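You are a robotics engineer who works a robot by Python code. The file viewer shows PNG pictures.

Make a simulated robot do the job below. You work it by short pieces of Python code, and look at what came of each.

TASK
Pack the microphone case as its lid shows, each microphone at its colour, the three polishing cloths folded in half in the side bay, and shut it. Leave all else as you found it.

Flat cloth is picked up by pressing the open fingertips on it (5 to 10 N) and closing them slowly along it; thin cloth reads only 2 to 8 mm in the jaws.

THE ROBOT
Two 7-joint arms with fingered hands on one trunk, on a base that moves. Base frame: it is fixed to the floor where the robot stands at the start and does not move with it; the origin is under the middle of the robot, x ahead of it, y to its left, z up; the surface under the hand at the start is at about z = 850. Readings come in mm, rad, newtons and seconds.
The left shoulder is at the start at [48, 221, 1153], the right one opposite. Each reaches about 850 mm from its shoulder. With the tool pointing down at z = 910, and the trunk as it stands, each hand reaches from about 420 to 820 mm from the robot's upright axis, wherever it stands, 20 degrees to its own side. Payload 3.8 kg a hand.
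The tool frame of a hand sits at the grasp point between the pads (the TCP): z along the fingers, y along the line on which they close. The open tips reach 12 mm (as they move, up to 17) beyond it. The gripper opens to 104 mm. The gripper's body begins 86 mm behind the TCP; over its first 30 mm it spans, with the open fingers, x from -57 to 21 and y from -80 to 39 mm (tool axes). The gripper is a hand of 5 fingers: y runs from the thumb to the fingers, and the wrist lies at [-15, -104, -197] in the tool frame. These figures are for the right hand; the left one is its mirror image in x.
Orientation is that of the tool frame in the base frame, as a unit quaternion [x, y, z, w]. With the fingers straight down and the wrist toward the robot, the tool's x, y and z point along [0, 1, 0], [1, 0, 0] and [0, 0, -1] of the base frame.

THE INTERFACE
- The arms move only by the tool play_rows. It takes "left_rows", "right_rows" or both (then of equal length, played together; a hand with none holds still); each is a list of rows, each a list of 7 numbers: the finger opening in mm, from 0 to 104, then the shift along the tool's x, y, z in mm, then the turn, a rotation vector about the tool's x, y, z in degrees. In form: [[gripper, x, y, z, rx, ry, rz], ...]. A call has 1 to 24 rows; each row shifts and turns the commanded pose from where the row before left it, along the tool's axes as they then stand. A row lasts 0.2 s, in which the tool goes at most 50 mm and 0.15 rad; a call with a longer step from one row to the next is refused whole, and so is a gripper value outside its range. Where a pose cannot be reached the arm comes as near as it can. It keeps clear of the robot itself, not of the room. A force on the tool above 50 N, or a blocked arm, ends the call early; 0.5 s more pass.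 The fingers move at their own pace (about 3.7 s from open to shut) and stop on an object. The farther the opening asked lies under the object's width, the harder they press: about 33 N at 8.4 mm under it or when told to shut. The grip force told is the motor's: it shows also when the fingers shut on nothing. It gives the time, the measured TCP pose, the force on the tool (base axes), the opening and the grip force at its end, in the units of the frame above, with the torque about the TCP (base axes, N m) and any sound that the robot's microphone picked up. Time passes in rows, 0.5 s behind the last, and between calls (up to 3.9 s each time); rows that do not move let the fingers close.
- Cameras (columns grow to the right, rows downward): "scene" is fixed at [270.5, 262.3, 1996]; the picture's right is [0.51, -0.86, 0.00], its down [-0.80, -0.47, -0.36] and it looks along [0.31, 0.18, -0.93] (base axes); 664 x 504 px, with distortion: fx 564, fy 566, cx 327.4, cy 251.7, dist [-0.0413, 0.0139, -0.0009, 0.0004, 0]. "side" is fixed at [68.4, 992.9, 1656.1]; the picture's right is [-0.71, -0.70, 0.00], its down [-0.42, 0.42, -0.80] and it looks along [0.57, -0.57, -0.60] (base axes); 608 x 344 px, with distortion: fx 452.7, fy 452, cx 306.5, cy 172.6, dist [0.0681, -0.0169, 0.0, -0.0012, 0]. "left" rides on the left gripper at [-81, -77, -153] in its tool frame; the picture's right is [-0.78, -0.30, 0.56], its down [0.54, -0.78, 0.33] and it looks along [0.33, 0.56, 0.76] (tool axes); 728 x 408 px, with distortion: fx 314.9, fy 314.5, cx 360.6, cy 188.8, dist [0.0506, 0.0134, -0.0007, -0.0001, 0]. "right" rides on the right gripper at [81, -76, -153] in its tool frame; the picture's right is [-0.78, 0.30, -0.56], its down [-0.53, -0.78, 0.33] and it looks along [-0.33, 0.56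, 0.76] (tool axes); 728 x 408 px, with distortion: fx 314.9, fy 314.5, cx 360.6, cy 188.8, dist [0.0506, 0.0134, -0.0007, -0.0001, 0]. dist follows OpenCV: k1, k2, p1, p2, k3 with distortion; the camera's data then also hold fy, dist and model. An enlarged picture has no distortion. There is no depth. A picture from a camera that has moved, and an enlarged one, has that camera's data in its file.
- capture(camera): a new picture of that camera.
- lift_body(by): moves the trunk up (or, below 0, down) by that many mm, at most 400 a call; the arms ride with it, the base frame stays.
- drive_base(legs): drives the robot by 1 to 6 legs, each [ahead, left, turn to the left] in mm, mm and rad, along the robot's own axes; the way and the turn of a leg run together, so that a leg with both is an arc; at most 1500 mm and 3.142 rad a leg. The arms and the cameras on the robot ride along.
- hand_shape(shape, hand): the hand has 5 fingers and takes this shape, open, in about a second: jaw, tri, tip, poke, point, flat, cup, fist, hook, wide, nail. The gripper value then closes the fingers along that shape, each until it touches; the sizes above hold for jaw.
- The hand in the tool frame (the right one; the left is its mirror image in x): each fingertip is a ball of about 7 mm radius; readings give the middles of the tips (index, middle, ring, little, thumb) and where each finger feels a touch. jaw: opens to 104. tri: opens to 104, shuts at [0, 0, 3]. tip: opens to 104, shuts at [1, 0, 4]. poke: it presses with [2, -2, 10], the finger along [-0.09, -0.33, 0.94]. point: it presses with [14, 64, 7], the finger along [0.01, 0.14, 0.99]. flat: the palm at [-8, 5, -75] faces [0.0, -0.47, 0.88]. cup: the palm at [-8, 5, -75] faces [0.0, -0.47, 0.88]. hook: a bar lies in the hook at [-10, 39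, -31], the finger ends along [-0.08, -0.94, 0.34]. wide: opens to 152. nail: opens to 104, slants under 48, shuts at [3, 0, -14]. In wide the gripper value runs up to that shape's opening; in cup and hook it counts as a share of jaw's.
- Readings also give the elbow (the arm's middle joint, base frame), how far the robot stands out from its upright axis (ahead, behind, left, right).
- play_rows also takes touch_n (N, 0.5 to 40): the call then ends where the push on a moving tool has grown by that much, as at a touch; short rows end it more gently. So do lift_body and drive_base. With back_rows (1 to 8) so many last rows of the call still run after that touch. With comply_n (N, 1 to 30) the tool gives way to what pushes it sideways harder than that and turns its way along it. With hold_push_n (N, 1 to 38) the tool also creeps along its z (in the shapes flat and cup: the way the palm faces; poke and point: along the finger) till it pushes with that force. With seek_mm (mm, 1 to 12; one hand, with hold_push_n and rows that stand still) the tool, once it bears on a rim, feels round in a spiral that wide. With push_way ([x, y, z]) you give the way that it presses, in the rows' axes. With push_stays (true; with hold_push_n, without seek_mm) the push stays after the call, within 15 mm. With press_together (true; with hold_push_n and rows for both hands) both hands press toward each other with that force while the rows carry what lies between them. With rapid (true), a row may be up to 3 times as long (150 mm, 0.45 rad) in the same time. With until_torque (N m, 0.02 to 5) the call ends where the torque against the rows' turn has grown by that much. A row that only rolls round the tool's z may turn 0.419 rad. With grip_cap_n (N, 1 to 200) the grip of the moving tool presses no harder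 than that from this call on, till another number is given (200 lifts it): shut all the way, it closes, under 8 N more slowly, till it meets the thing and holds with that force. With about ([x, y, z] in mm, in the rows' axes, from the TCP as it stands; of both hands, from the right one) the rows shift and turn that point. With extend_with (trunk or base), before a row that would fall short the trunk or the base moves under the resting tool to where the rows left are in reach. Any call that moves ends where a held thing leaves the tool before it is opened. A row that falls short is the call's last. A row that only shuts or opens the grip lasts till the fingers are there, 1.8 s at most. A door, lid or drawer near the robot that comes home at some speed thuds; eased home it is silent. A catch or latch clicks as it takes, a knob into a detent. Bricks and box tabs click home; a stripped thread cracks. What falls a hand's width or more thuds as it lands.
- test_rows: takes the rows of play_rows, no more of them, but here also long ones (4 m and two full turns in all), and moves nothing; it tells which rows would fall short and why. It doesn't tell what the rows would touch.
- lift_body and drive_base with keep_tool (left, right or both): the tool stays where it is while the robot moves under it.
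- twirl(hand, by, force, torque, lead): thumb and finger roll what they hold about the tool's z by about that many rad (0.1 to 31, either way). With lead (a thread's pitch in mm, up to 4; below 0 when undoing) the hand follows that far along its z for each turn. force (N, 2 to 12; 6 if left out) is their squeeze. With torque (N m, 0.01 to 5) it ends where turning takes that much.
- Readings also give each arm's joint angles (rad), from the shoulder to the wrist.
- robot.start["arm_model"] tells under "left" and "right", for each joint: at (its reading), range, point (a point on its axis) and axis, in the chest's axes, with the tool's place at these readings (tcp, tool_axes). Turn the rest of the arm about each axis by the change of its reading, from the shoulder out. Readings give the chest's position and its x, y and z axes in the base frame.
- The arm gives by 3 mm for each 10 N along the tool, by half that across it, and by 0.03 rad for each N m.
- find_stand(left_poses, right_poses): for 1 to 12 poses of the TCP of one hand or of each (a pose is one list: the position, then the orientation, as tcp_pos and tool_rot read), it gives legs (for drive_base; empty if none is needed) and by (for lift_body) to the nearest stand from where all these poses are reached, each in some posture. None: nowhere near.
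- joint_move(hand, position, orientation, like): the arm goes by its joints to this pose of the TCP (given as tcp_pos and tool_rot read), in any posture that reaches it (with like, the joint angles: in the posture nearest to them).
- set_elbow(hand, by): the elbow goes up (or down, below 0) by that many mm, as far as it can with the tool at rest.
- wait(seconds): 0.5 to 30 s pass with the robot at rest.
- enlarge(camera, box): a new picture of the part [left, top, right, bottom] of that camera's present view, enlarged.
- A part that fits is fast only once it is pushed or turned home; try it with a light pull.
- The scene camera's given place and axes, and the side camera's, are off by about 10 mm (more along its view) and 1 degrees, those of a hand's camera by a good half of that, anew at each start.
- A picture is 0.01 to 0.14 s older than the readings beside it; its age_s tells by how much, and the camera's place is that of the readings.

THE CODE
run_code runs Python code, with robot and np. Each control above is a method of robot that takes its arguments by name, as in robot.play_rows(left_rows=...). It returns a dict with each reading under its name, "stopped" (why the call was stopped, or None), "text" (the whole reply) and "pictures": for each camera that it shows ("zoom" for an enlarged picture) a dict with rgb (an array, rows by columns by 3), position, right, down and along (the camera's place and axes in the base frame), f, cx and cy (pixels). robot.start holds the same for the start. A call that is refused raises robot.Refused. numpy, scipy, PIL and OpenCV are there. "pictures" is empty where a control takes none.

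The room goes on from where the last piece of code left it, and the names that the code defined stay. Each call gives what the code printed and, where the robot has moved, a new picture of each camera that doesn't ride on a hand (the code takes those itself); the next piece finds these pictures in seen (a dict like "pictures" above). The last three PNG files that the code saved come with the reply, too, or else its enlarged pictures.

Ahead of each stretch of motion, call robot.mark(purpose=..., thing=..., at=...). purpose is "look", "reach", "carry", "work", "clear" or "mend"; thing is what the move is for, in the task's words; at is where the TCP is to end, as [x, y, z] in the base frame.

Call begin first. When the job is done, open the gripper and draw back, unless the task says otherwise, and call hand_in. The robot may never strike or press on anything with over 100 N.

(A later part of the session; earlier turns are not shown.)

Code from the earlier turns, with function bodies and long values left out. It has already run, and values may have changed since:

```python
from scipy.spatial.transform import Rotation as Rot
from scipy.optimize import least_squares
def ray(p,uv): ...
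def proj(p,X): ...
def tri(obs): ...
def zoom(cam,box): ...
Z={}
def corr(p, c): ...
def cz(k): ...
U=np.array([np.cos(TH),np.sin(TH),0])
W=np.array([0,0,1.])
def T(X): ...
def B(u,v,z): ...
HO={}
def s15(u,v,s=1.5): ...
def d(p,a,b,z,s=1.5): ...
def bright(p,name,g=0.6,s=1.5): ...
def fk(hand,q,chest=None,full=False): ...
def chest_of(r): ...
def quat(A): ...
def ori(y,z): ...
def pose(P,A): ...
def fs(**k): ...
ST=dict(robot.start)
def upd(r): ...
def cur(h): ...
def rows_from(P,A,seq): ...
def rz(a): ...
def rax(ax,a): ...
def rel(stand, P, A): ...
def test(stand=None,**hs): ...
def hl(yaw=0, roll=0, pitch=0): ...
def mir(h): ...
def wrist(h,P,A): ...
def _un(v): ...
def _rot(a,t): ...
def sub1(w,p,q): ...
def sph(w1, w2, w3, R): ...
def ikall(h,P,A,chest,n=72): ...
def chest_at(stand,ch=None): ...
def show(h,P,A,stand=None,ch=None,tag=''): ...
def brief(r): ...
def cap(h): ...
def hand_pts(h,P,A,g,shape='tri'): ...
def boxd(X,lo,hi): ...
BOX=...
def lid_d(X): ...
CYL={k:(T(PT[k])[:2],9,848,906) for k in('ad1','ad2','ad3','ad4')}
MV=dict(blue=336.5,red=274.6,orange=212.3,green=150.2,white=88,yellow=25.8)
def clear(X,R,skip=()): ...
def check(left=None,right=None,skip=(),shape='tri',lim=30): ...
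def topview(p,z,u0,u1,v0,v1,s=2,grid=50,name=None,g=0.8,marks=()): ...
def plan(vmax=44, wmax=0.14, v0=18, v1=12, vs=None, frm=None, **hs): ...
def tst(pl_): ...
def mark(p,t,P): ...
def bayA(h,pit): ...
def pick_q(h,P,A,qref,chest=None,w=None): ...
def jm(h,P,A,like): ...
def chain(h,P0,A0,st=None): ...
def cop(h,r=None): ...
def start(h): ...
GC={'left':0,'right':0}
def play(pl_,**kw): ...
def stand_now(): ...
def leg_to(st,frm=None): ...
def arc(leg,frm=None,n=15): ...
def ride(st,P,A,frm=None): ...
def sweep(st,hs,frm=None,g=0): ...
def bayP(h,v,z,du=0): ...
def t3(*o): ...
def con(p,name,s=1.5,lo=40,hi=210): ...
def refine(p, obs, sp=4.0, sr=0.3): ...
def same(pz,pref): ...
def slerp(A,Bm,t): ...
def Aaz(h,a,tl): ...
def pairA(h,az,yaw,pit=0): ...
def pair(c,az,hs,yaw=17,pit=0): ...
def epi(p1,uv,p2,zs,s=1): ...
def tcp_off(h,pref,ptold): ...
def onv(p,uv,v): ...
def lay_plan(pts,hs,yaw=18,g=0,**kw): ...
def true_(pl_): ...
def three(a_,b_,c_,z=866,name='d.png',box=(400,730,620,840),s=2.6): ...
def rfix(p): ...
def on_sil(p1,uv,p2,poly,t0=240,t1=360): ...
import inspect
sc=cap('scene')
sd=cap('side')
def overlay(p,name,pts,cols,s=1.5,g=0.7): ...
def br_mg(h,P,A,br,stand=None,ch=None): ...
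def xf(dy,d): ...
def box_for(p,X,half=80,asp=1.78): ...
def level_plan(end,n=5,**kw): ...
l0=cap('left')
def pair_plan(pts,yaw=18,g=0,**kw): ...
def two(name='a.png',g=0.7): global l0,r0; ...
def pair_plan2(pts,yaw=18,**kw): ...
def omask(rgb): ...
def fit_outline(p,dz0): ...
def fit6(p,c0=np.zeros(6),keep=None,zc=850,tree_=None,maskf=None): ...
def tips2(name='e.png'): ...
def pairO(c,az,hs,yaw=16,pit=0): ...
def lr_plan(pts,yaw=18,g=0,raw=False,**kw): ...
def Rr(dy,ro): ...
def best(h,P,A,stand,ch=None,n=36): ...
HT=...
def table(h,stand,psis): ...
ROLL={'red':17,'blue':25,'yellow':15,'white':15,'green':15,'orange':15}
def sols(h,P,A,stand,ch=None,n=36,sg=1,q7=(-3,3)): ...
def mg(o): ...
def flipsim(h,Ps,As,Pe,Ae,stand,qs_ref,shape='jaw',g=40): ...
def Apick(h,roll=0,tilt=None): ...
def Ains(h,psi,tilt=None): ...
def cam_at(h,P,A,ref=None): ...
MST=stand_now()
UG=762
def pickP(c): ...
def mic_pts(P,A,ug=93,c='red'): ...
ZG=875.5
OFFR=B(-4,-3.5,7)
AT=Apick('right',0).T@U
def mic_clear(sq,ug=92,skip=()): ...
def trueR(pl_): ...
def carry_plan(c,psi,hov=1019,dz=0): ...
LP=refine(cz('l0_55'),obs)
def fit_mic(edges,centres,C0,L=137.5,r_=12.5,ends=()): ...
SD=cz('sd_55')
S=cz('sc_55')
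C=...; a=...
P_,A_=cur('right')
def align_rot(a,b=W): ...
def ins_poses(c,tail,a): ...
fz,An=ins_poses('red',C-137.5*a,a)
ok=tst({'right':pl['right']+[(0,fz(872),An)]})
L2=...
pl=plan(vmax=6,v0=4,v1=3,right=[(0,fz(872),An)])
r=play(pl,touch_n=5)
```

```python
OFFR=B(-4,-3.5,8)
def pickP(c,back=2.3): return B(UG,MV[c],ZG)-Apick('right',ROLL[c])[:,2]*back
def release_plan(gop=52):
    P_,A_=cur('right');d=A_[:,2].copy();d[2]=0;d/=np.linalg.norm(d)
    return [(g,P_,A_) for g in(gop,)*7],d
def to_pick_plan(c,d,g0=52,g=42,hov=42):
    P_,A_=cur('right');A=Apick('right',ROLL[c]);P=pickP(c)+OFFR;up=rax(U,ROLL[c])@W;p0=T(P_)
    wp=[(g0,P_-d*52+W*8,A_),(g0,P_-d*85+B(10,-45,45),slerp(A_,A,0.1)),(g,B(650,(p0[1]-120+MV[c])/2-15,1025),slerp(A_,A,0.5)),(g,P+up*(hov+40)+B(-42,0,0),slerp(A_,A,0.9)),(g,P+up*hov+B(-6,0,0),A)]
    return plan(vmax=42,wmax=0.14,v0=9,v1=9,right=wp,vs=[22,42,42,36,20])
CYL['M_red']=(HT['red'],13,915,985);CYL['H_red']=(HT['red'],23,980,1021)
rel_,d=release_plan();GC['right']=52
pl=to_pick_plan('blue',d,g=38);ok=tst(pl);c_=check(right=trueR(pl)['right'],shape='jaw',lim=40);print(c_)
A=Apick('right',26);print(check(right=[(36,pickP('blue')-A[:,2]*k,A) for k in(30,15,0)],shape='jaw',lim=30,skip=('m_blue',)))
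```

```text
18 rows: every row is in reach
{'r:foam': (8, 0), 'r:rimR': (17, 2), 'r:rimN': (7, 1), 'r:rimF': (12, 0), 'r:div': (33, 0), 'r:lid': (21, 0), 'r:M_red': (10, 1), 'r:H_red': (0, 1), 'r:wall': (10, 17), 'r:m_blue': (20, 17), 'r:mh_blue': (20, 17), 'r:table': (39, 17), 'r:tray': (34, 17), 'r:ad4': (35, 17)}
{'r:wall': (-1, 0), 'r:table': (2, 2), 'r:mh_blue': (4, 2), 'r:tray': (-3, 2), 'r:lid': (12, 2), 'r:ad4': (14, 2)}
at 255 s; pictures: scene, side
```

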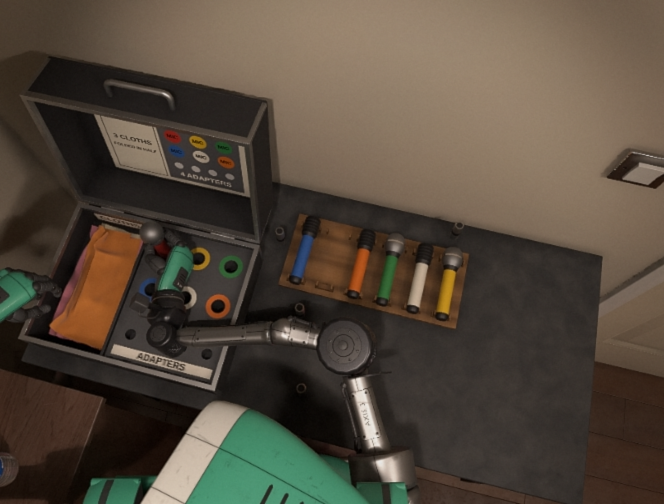

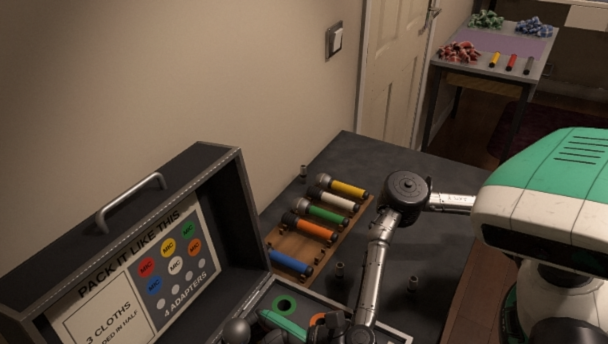

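```python
src=inspect.getsource(hand_pts).replace('zt=4+5*np.sin(np.pi*min(g,104)/104)','zt=4.4');exec(src)
def let_go(thing,gop=58,n=2):
    mark('clear',thing,cur('right')[0]-cur('right')[1][:,2]*55)
    r=robot.play_rows(right_rows=[[gop,0,0,0,0,0,0]]*n);GC['right']=gop;brief(r)
    print([l for l in r['text'].split('\n') if 'sound' in l.lower() or 'heard' in l.lower()]);return r
r=let_go('red microphone')
Z['l0_59']=zoom('left',[350,0,480,140]);bright(Z['l0_59'],'c.png',0.6)
if r['right_width']>48 and np.linalg.norm(r['right_wrist_force'])<2:
    pl=to_pick_plan('blue',d,g0=58,g=38);print(check(right=trueR(pl)['right'],shape='jaw',lim=30))
    mark('reach','blue microphone',pickP('blue')+OFFR);r=play(pl);print(r['right_fingertips'])
    Z['sd_59']=zoom('side',[225,180,345,300]);Z['sc_59']=zoom('scene',[225,150,395,310]);Z['r0_59']=cap('right')
    P_,A_=cur('right');ft=[P_+A_@np.array(x)-OFFR for x in r['right_fingertips']]
    overlay(cz('sd_59'),'b.png',ft,['cyan']*5,s=2);overlay(cz('sc_59'),'a.png',ft,['cyan']*5,s=1.5)
```

```text
t=257.1 stopped=None
 left: T=[ 482.8  739.  1005.4] w=18.2 gf=0.0 F=[-0.2 -0.3 -0.7] q=[1.906, 1.758, -1.126, 1.918, 2.124, -1.18, -0.445] E=[  55.5  765.8 1025.9]
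 right: T=[667.4 623.7 974.9] w=57.0 gf=0.0 F=[-0.7 -0.  -0.1] q=[2.033, -0.112, -1.759, 1.491, -2.871, 1.461, -0.026] E=[ 526.6  193.9 1051. ]
[]
{'r:foam': (9, 0), 'r:rimN': (8, 1), 'r:rimF': (13, 0), 'r:lid': (21, 0), 'r:M_red': (14, 1), 'r:H_red': (4, 1), 'r:rimR': (18, 2), 'r:wall': (10, 17), 'r:m_blue': (23, 17), 'r:mh_blue': (21, 17)}
t=261.6 stopped=None
 left: T=[ 482.8  738.7 1005.8] w=18.2 gf=0.1 F=[-0.1  0.  -0.8] q=[1.904, 1.758, -1.129, 1.92, 2.122, -1.176, -0.447] E=[  54.8  766.  1026. ]
 right: T=[752.7 314.  923.4] w=38.0 gf=0.1 F=[-0.2 -0.3  0.1] q=[2.229, 0.267, -1.799, 0.935, -1.25, 1.897, -0.764] E=[ 544.5   83.9 1106.2]
  err right [0.4 0.4 0.1] 0.4
["right joints allow a turn about the tool's z of: [0.349, -2.269]"]
[[6.1, 26.1, 4.3], [-11.0, 26.4, 3.3], [-27.2, 26.0, 0.5], [-42.8, 28.9, -12.4], [0.0, -26.9, 3.7]]
at 262 s; pictures: scene, side, c.png, b.png, a.png
```

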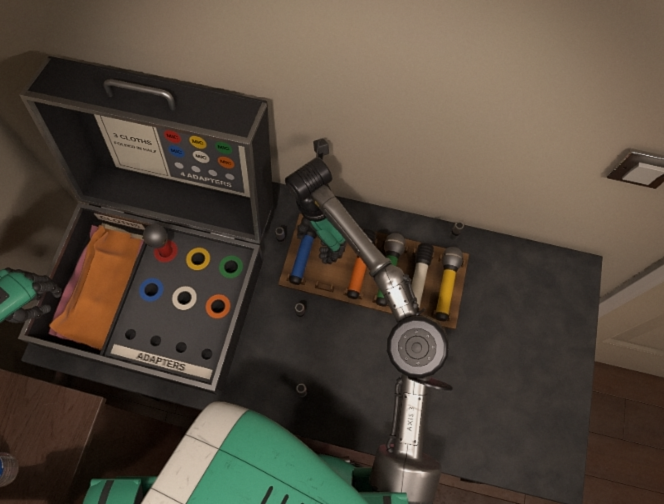

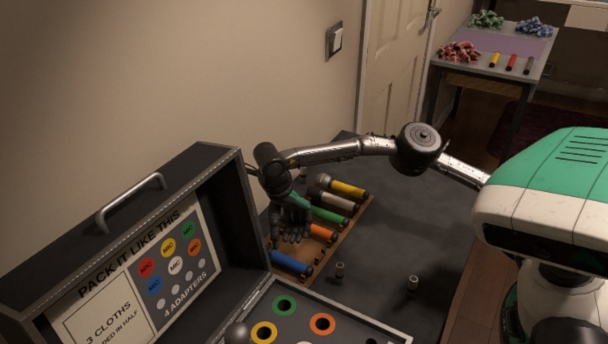

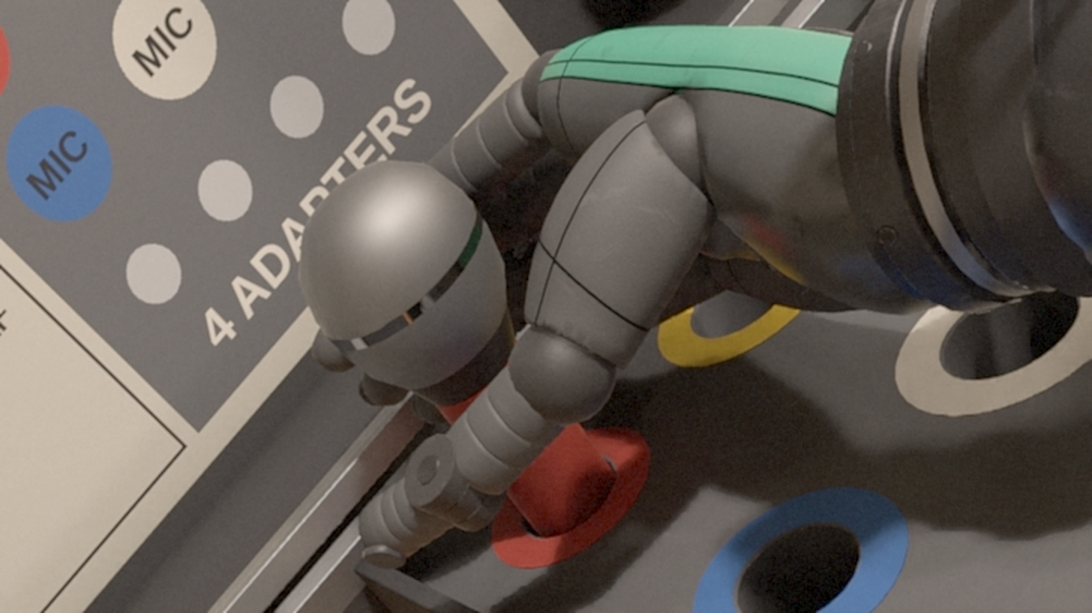

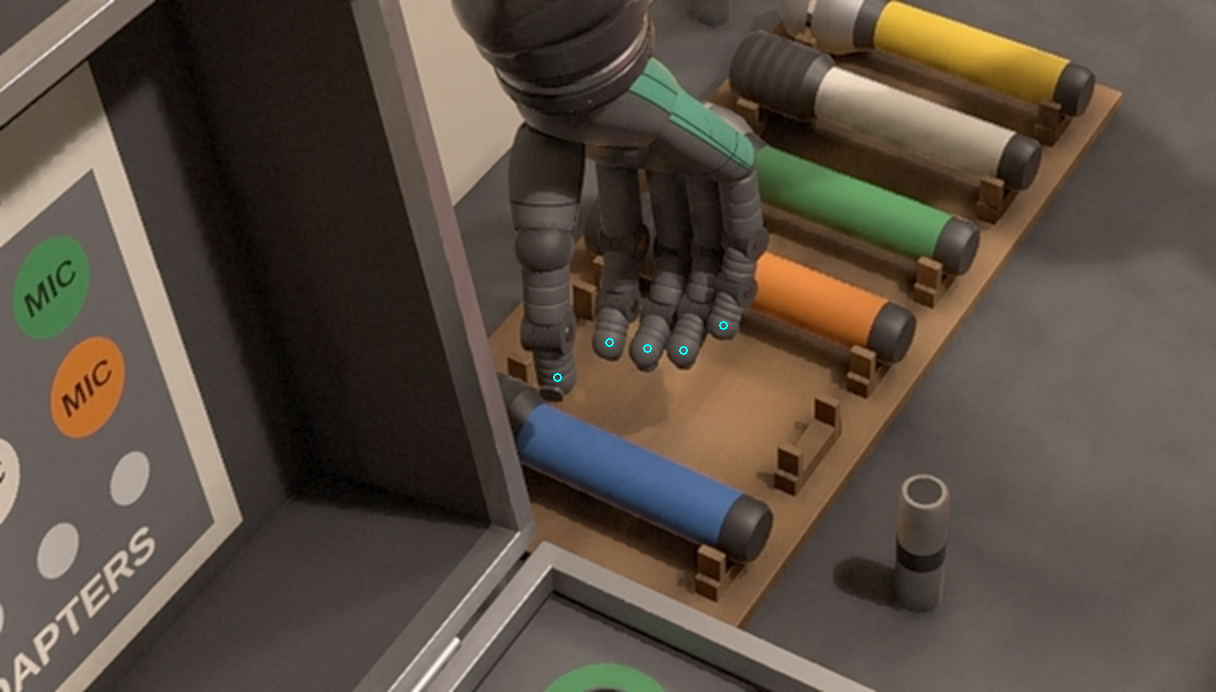

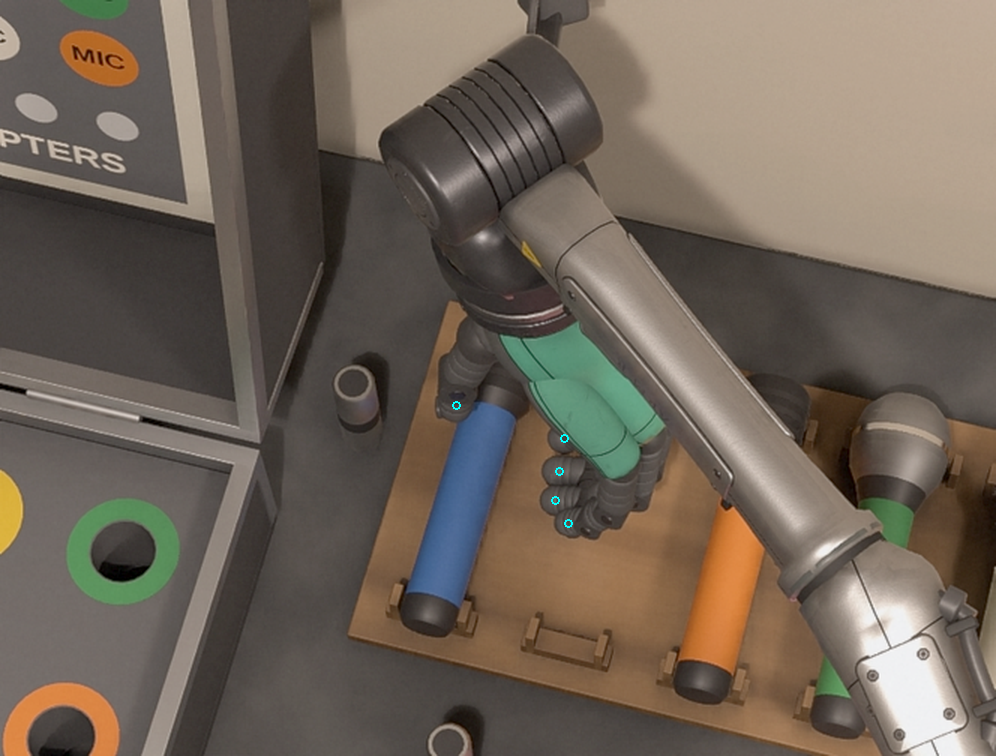

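```python
UG=760
def grasp_mic(c,g=38,cap_=22):
    A=Apick('right',ROLL[c]);P=pickP(c)+OFFR;mark('reach',c+' microphone',P)
    pl=plan(vmax=16,v0=9,v1=5,right=[(g,P,A)])
    if not tst(pl): return None
    r=play(pl)
    if r['stopped'] or np.linalg.norm(r['right_wrist_force'])>4: print('touch!');return r
    r=robot.play_rows(right_rows=[[0,0,0,0,0,0,0]]*2,grip_cap_n=cap_);GC['right']=0;brief(r);print(r['right_fingertips'],r.get('right_touch'));return r
r=grasp_mic('blue',37)
bright(zoom('right',[200,130,520,390]),'a.png',0.7)
for k in('m_blue','mh_blue'): BOX.pop(k,None)
pl=carry_plan('blue',60);tst({'right':pl['right']+[(0,pl['right'][-1][1]-W*48,pl['right'][-1][2])]})
print(check(right=trueR(pl)['right'],left=[start('left')]*len(pl['right']),shape='jaw',lim=40),mic_clear(pl['right']))
```

```text
4 rows: every row is in reach
t=262.8 stopped=None
 left: T=[ 482.9  738.9 1005.5] w=18.2 gf=0.0 F=[-0.  -0.1 -0.6] q=[1.904, 1.758, -1.129, 1.92, 2.122, -1.176, -0.447] E=[  54.8  766.  1026. ]
 right: T=[757.1 331.4 884.9] w=38.0 gf=0.0 F=[-0.2 -0.3  0.2] q=[2.161, 0.222, -1.812, 0.899, -1.271, 1.838, -0.749] E=[ 548.5   98.3 1087.9]
  err right [ 0.8 -0.6 -0.6] 0.1
["right joints allow a turn about the tool's z of: [0.349, -2.269]"]
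t=264.5 stopped=None
 left: T=[ 482.9  738.6 1005.6] w=18.2 gf=0.0 F=[ 0.  -0.2 -0.7] q=[1.904, 1.758, -1.129, 1.92, 2.122, -1.176, -0.447] E=[  54.8  766.  1026. ]
 right: T=[757.2 331.3 886. ] w=17.1 gf=22.0 F=[-0.  -2.   0.8] q=[2.162, 0.22, -1.812, 0.899, -1.272, 1.838, -0.752] E=[ 548.5   98.3 1087.9]
[[7.2, 16.2, 5.0], [-12.0, 16.2, 3.6], [-28.3, 15.0, 0.9], [-42.2, 13.9, -12.4], [-0.1, -18.8, 2.7]] [[6.8, 11.9, 3.7], [-12.1, 12.5, 4.4], [-27.2, 9.6, 2.0], None, [-0.1, -13.1, 3.0]]
22 rows: every row is in reach
{'r:wall': (8, 0), 'r:table': (25, 0), 'r:tray': (20, 0), 'r:lid': (20, 0), 'r:ad4': (40, 0)} {'table': (18, 0), 'tray': (13, 0), 'rimR': (25, 13), 'foam': (11, 20)}
at 265 s; pictures: scene, side, a.png
```

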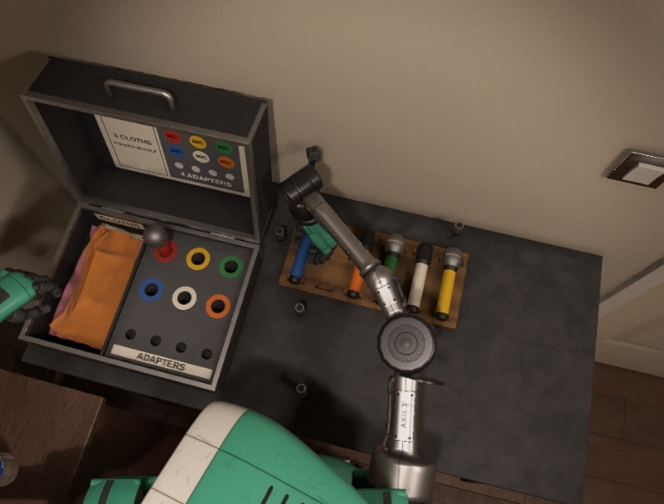

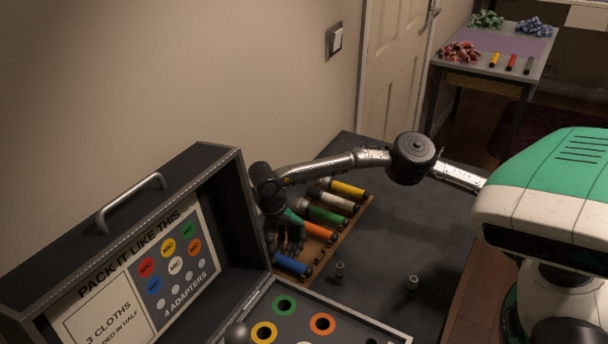

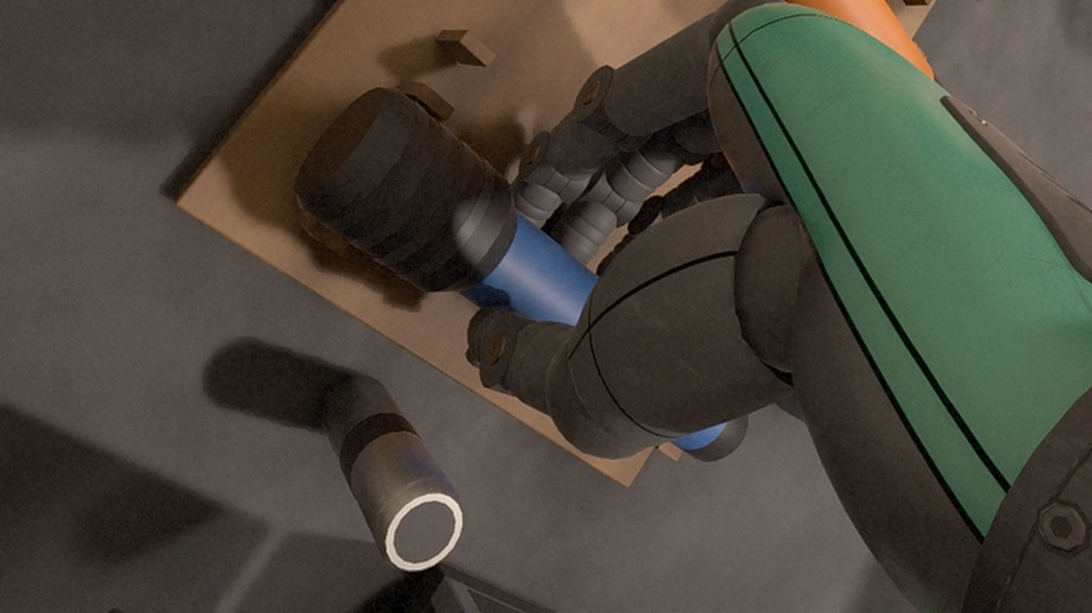

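```python
def carry_mic(c,psi,hov=1017):
    pl=carry_plan(c,psi,hov=hov)
    if not tst({'right':pl['right']+[(0,pl['right'][-1][1]-W*48,pl['right'][-1][2])]}): return None
    mark('carry',c+' microphone',B(*HT[c],968)+OFFR)
    r=play(pl);print(r['right_fingertips'],r.get('right_touch'));return r
def views(c,tag):
    global L2,SD,S
    Pm=B(*HT[c],975)
    Z['l0_'+tag]=zoom('left',box_for(l0,B(*HT[c],950),70,1.0));Z['sc_'+tag]=zoom('scene',box_for(sc,B(*HT[c],1000),48,1.32));Z['sd_'+tag]=zoom('side',box_for(sd,B(*HT[c],1010),45,1.76))
    L2=same(Z['l0_'+tag],LP);SD=cz('sd_'+tag);S=cz('sc_'+tag)
    P_,A_=cur('right');a=A_@AT;pts=[P_-OFFR+a*s+A_[:,2]*2.3 for s in(-90,-45,0,45)]
    overlay(L2,'a.png',pts,['cyan']*4,g=0.6);overlay(SD,'b.png',pts,['cyan']*4,s=2,g=0.6);overlay(S,'c.png',pts,['cyan']*4,g=0.6)
r=carry_mic('blue',60);views('blue','60')
```

```text
22 rows: every row is in reach
t=269.4 stopped=None
 left: T=[ 483.   739.  1005.4] w=18.2 gf=0.0 F=[-0.1 -0.3 -0.6] q=[1.904, 1.758, -1.131, 1.92, 2.122, -1.175, -0.447] E=[  54.5  766.  1027. ]
 right: T=[ 570.2  603.2 1023.6] w=17.9 gf=22.0 F=[-0.4 -0.3 -2.4] q=[2.337, -0.136, -1.775, 1.773, -2.583, 1.611, 0.243] E=[ 499.4  193.4 1135. ]
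  err right [ 1.7  1.5 -1.4] 0.2
["right joints allow a turn about the tool's z of: [4.189, -0.873]"]
[[6.1, 16.1, 4.4], [-11.2, 16.5, 4.5], [-27.6, 14.1, 0.9], [-42.2, 13.9, -12.4], [-0.1, -18.8, 2.7]] [[4.9, 11.8, 2.7], [-10.2, 11.1, 4.4], [-26.7, 9.0, 2.0], None, [-0.9, -14.0, 3.1]]
at 269 s; pictures: scene, side, a.png, b.png, c.png
```

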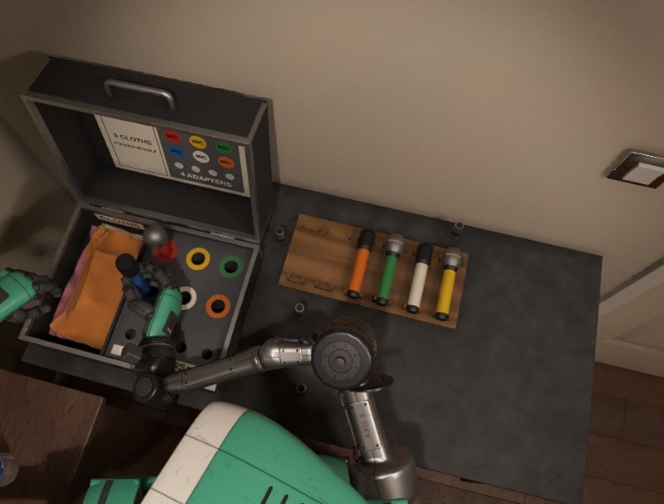

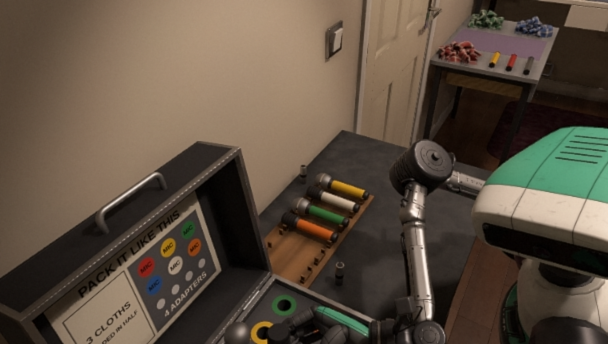

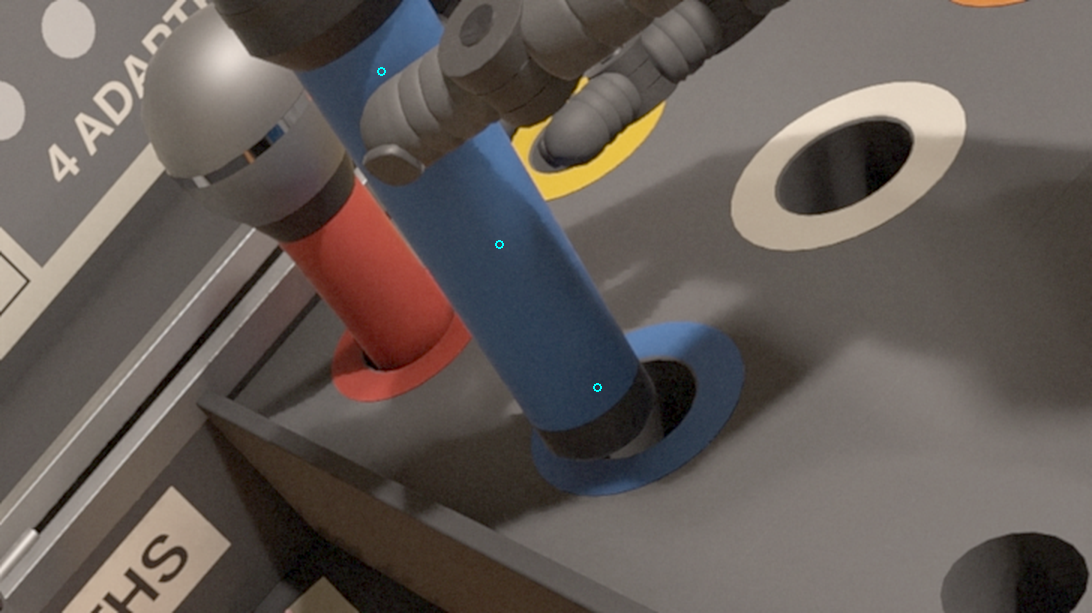

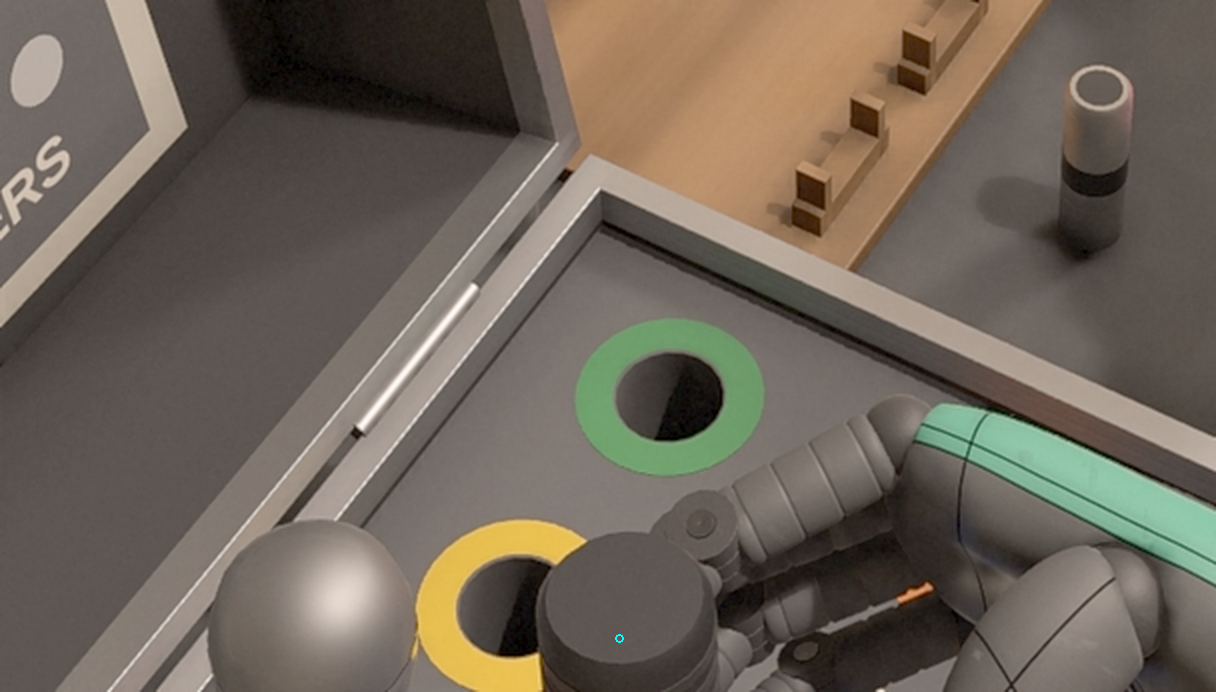

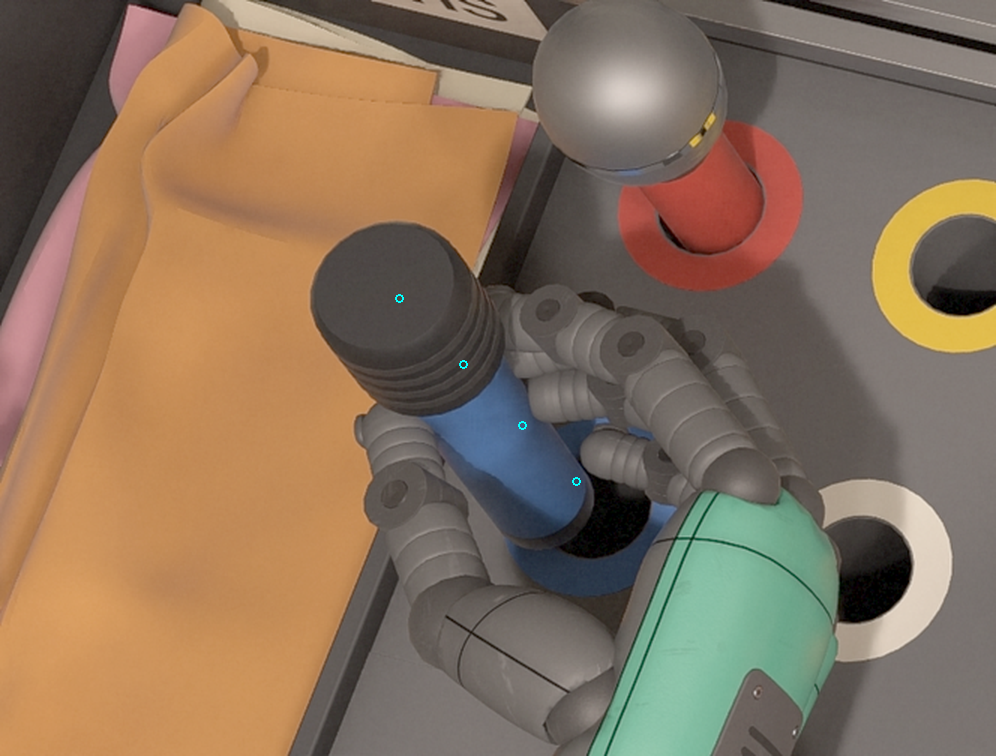

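```python
C,a=fit_mic([(L2,s15(*q)) for q in((299,73),(533,425),(505,127),(637,362))]+[(S,s15(*q)) for q in((437,441),(498,528),(512,378),(586,474))],[(S,s15(388,290)),(SD,s15(625,598,2))],B(572,605,1078),L=150)
tail=C-150*a;print((proj(L2,[tail,tail+a*12])+.5)*1.5,(proj(L2,[HO['white'],HO['blue']])+.5)*1.5,(proj(S,[HO['yellow'],HO['red']])+.5)*1.5)
P_,A_=cur('right');print('in hand: axis',np.round(A_.T@a,3),AT,'tail',np.round(A_.T@(tail-(P_-OFFR)),1))
```

```text
head [ 574.   606.8 1071.7] tail [568.1 615.5 922.1] tilt [ 2.2 -3.3] res [-0.4 -0.3  0.2 -0.5 -1.1 -0.1 -1.5  0.1 -0.2  0.3  0.1  0.3 -0.6  0.4]
[[607.2 429.4]
 [583.3 391.1]] [[845.  165.8]
 [636.8 407.9]] [[965.1 265.8]
 [711.4 205.8]]
in hand: axis [ 1.   0.1 -0.2] [ 1.   0.  -0.2] tail [-91.7  -9.6  19.1]
at 269 s; pictures: none, as the robot has not moved
```

```python
TT=A_.T@(tail-P_+OFFR);AX=A_.T@a
def insert(c,tail,a,zb=None,look=True):
    fz,An=ins_poses(c,tail,a)
    for z in range(860,900,2):
        k=check(right=[(20,fz(z)-OFFR,An)],shape='jaw',lim=25)
        if min([v[0] for n,v in k.items() if n[2:] in('foam','rimN','rimR','rimF','div')]+[99])>=6: break
    print('tail z',z,k,T(fz(z)))
    P0,A0=cur('right');z0=max(tail[2],921)
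    w1=plan(vmax=8,wmax=0.05,v0=6,v1=4,right=[(0,fz(z0),An)]);n=int(np.ceil((z0-z)/6))
    w2={'right':[(0,fz(zz),An) for zz in np.linspace(z0,z,n+1)[1:]]}
    if not tst({'right':w1['right']+w2['right']}): return None
    mark('carry',c+' microphone',fz(z))
    r=play({'right':w1['right']+w2['right']},touch_n=5)
    bright(zoom('left',box_for(l0,B(*HT[c],950),70,1.0)),'a.png',0.6);return r
r=insert('blue',tail,a)
```

```text
tail z 880 {'r:foam': (13, 0), 'r:rimN': (7, 0)} [570.6 598.9 982.1]
10 rows: every row is in reach
t=271.9 stopped=None
 left: T=[ 482.9  739.  1005.4] w=18.2 gf=0.0 F=[-0.1 -0.2 -0.6] q=[1.904, 1.758, -1.131, 1.92, 2.122, -1.175, -0.447] E=[  54.5  766.  1027. ]
 right: T=[570.  598.4 982.5] w=17.1 gf=21.9 F=[-0.5 -0.1 -2.3] q=[2.079, -0.115, -1.733, 1.792, -2.836, 1.716, 0.075] E=[ 524.4  193.4 1066. ]
  err right [-0.7 -0.5  0.4] 0.3
["right joints allow a turn about the tool's z of: [3.665, -0.873]"]
at 272 s; pictures: scene, side, a.png
```

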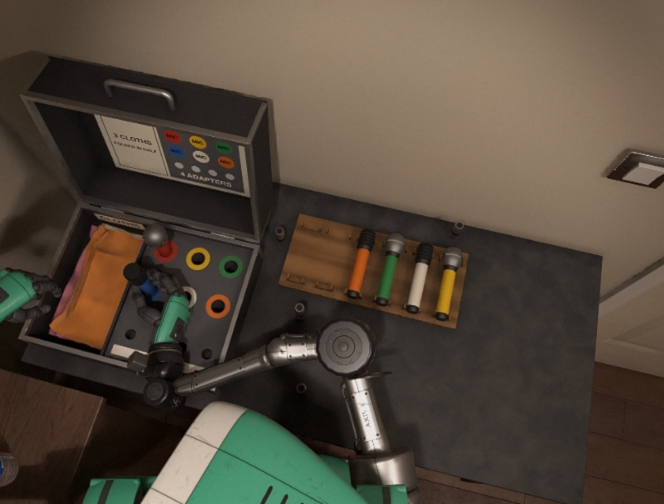

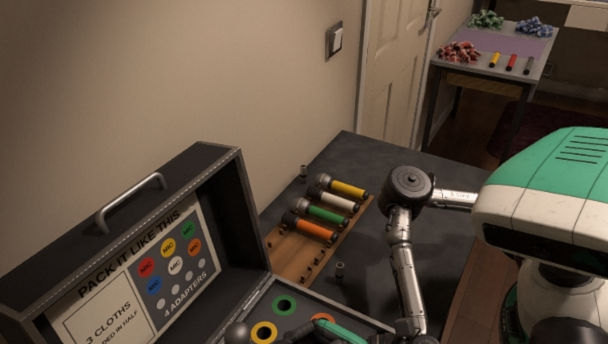

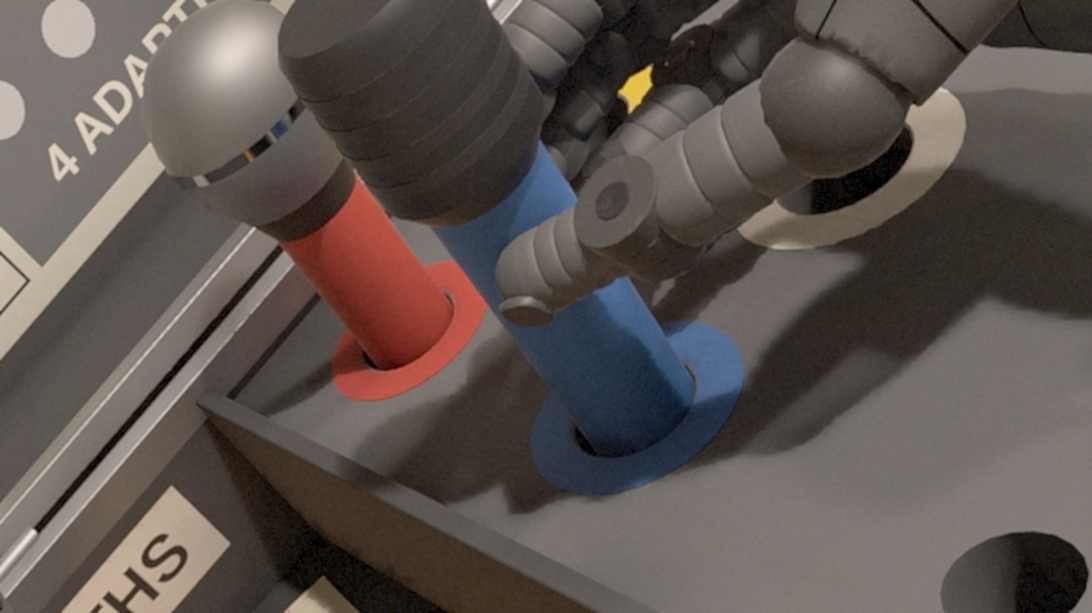

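```python
def to_pick_plan(c,g0=52,g=42,hov=42,back=36):
    P_,A_=cur('right');d=A_[:,2].copy();d[2]=0;d/=np.linalg.norm(d)
    A=Apick('right',ROLL[c]);P=pickP(c)+OFFR;up=rax(U,ROLL[c])@W;p0=T(P_)
    wp=[(g0,P_-d*back+W*10,A_),(g0,P_-d*(back+25)+B(15,-50,42),slerp(A_,A,0.12)),(g,B(640,(p0[1]-120)*0.5+MV[c]*0.5,1020),slerp(A_,A,0.5)),(g,P+up*(hov+38)+B(-38,15,0),slerp(A_,A,0.92)),(g,P+up*hov+B(-6,0,0),A)]
    return plan(vmax=44,wmax=0.14,v0=9,v1=9,right=wp,vs=[24,44,44,36,20])
def placed(c,ball):
    CYL['M_'+c]=(HT[c],13,915,985);CYL['H_'+c]=(HT[c],23 if ball else 18,978 if ball else 968,1021 if ball else 1010)
def tipcheck(tag,c):
    P_,A_=cur('right');ft=[P_+A_@np.array(x)-OFFR for x in ST['right_fingertips']]
    Z['sd_'+tag]=zoom('side',box_for(sd,pickP(c)+W*25,45,1.76));Z['sc_'+tag]=zoom('scene',box_for(sc,pickP(c)+W*20,50,1.32));Z['r0_'+tag]=cap('right')
    overlay(cz('sd_'+tag),'b.png',ft,['cyan']*5,s=2);overlay(cz('sc_'+tag),'a.png',ft,['cyan']*5,s=1.5);bright(Z['r0_'+tag],'c.png',0.7)
placed('blue',False)
for ro in(8,12,16,20): print(ro,round(mg(sols('right',B(760,MV['yellow'],915),Apick('right',ro),MST)),2),round(mg(sols('right',B(760,MV['yellow'],877),Apick('right',ro),MST)),2))
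ROLL['yellow']=18
pl=to_pick_plan('yellow',g0=52,g=40);A=Apick('right',ROLL['yellow'])
ok=tst({'right':pl['right']+[(38,pickP('yellow')+OFFR,A)]});c_=check(right=trueR(pl)['right'],shape='jaw',lim=30);print(c_)
print(check(right=[(38,pickP('yellow'),A)],shape='jaw',lim=30,skip=('m_yellow',)))
if ok and min(v[0] for v in c_.values())>3:
    r=let_go('blue microphone',52)
    if r['right_width']>44 and np.linalg.norm(r['right_wrist_force'])<2:
        mark('reach','yellow microphone',pickP('yellow')+OFFR);r=play(pl);tipcheck('61','yellow')
```

```text
8 0.15 0.18
12 0.18 0.17
16 0.19 0.19
20 0.18 0.22
21 rows: every row is in reach
{'r:foam': (17, 0), 'r:rimR': (28, 0), 'r:rimN': (12, 0), 'r:M_blue': (3, 0), 'r:H_blue': (-2, 0), 'r:wall': (12, 19), 'r:mh_yellow': (17, 19), 'r:m_yellow': (23, 19)}
{'r:wall': (6, 0), 'r:table': (9, 0), 'r:m_white': (16, 0), 'r:mh_white': (19, 0), 'r:mh_yellow': (5, 0), 'r:tray': (4, 0)}
at 272 s; pictures: scene, side
```

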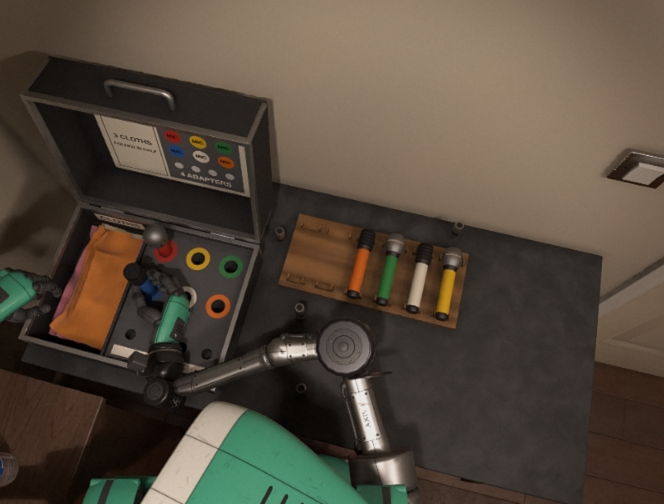

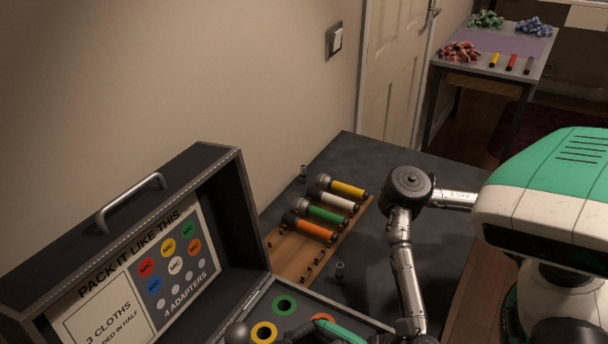

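```python
print(check(right=trueR(pl)['right'][2:],shape='jaw',lim=30))
r=let_go('blue microphone',52)
if r['right_width']>44 and np.linalg.norm(r['right_wrist_force'])<2:
    mark('reach','yellow microphone',pickP('yellow')+OFFR);r=play(pl);tipcheck('61','yellow')
```

```text
{'r:wall': (12, 17), 'r:mh_yellow': (17, 17), 'r:m_yellow': (23, 17)}
t=273.5 stopped=None
 left: T=[ 482.8  738.9 1005.4] w=18.2 gf=0.1 F=[ 0.   0.  -0.7] q=[1.902, 1.758, -1.131, 1.92, 2.122, -1.175, -0.447] E=[  54.5  766.  1027. ]
 right: T=[569.8 598.8 982.3] w=52.1 gf=0.0 F=[-0.3 -0.4 -0.4] q=[2.079, -0.117, -1.735, 1.791, -2.836, 1.714, 0.075] E=[ 523.6  193.9 1065.9]
[]
t=276.0 stopped=None
 left: T=[ 482.7  738.7 1005.7] w=18.2 gf=0.0 F=[-0.1  0.  -0.4] q=[1.906, 1.758, -1.126, 1.918, 2.124, -1.18, -0.445] E=[  55.7  765.9 1026.2]
 right: T=[ 568.6  431.6 1023.8] w=47.9 gf=0.1 F=[-0.2 -0.1 -0.3] q=[2.595, 0.344, -1.712, 2.248, -2.03, 1.606, 0.192] E=[ 496.    48.8 1196. ]
  err right [-181.8  423.    98.2] 76.5
["right hand out of reach, approached as far as the arm can: row 7 (row 7: the arm would meet the robot's body; short by 42.0 mm and 0.105 rad)", "right joints allow a turn about the tool's z of: [0.0, -1.047]"]
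at 276 s; pictures: scene, side, b.png, a.png, c.png
```

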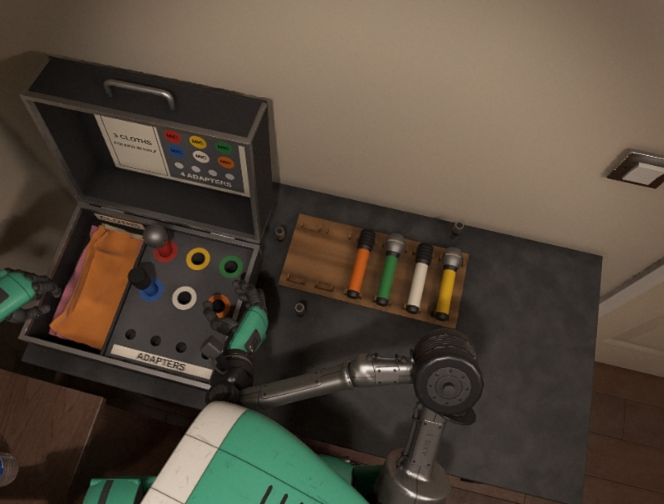

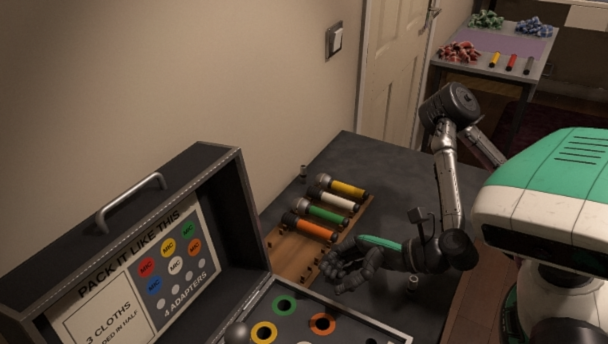

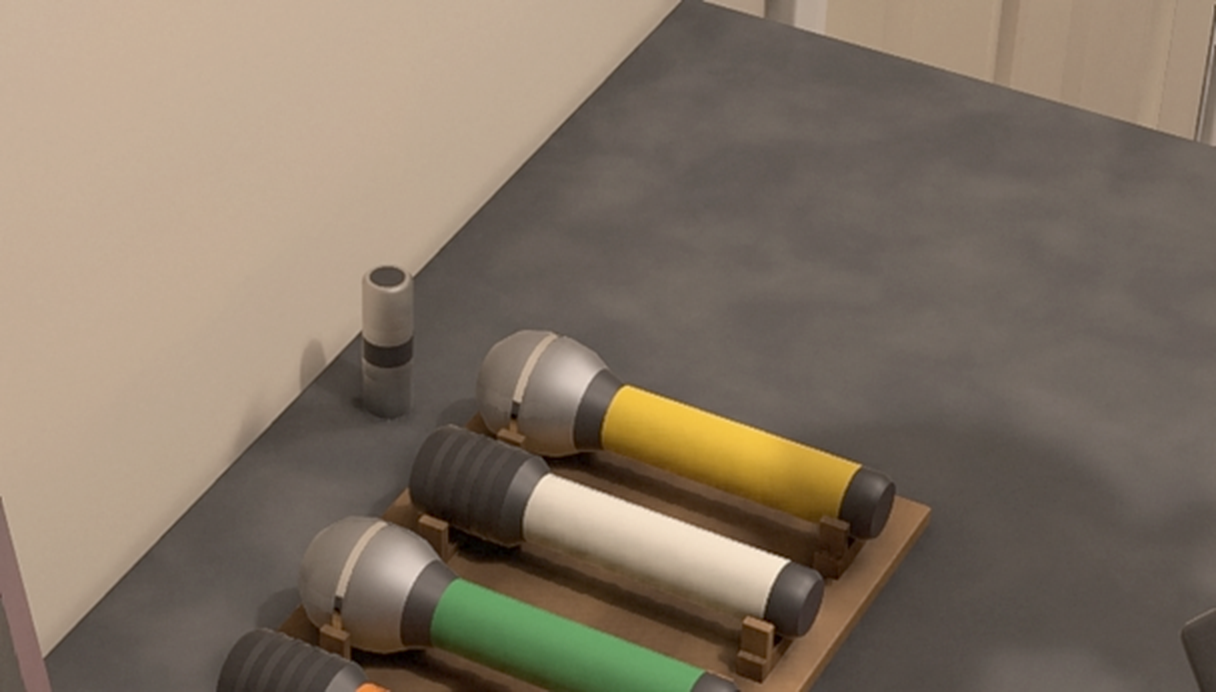

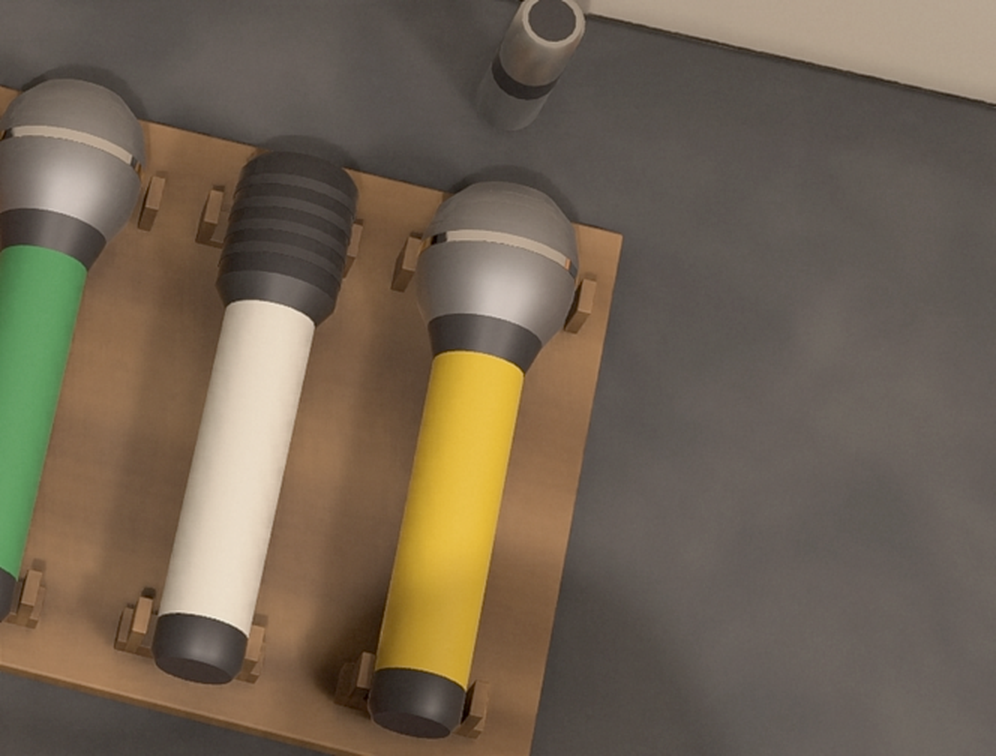

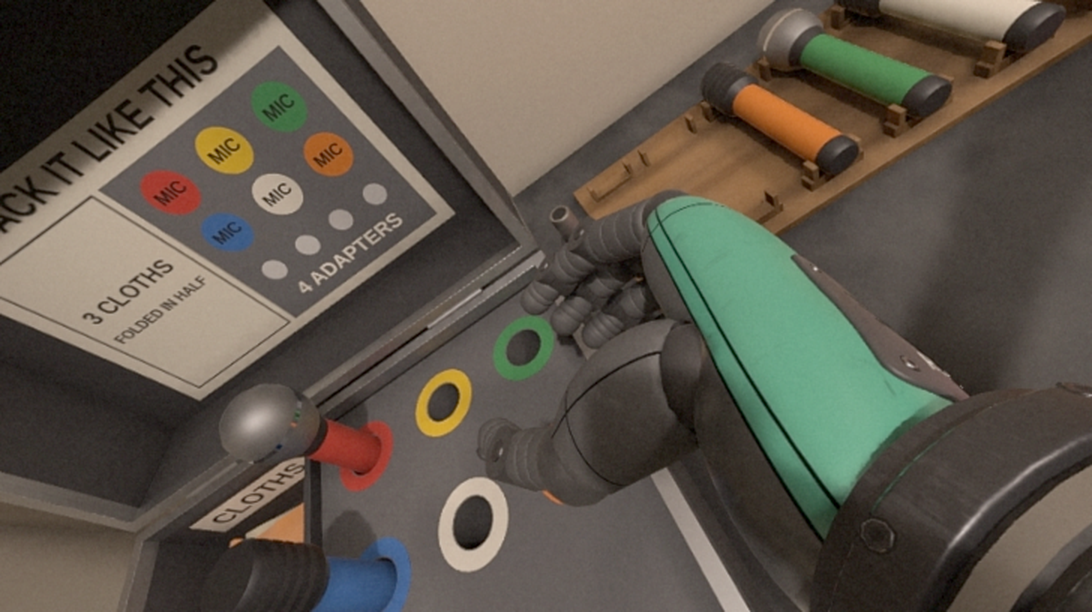

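```python
c='yellow';P_,A_=cur('right');A=Apick('right',ROLL[c]);P=pickP(c)+OFFR;up=rax(U,ROLL[c])@W;GC['right']=46
wp=[(40,B(635,370,1020),slerp(A_,A,0.2)),(40,B(690,200,1000),slerp(A_,A,0.62)),(40,P+up*78+B(-32,25,0),slerp(A_,A,0.94)),(40,P+up*42+B(-6,0,0),A)]
pl=plan(vmax=44,wmax=0.14,v0=12,v1=9,right=wp,vs=[44,44,36,20])
ok=tst({'right':pl['right']+[(38,P,A)]});c_=check(right=trueR(pl)['right'],shape='jaw',lim=30);print(c_)
if ok and min(v[0] for v in c_.values())>3:
    mark('reach','yellow microphone',P);r=play(pl);tipcheck('61','yellow')
```

```text
15 rows: every row is in reach
{'r:wall': (12, 13), 'r:m_yellow': (23, 13), 'r:mh_yellow': (17, 13)}
t=279.4 stopped=None
 left: T=[ 482.6  738.7 1005.8] w=18.2 gf=0.1 F=[-0.  -0.1 -0.7] q=[1.904, 1.758, -1.127, 1.918, 2.122, -1.178, -0.447] E=[  54.7  766.  1026. ]
 right: T=[750.6   8.9 926. ] w=39.9 gf=0.1 F=[-0.1  0.   0. ] q=[2.429, 0.976, -1.979, 1.375, -1.506, 1.976, -1.094] E=[ 483.8 -115.1 1101. ]
  err right [0.2 0.2 0.4] 0.2
["right joints allow a turn about the tool's z of: [0.524, -1.92]"]
at 279 s; pictures: scene, side, b.png, a.png, c.png
```

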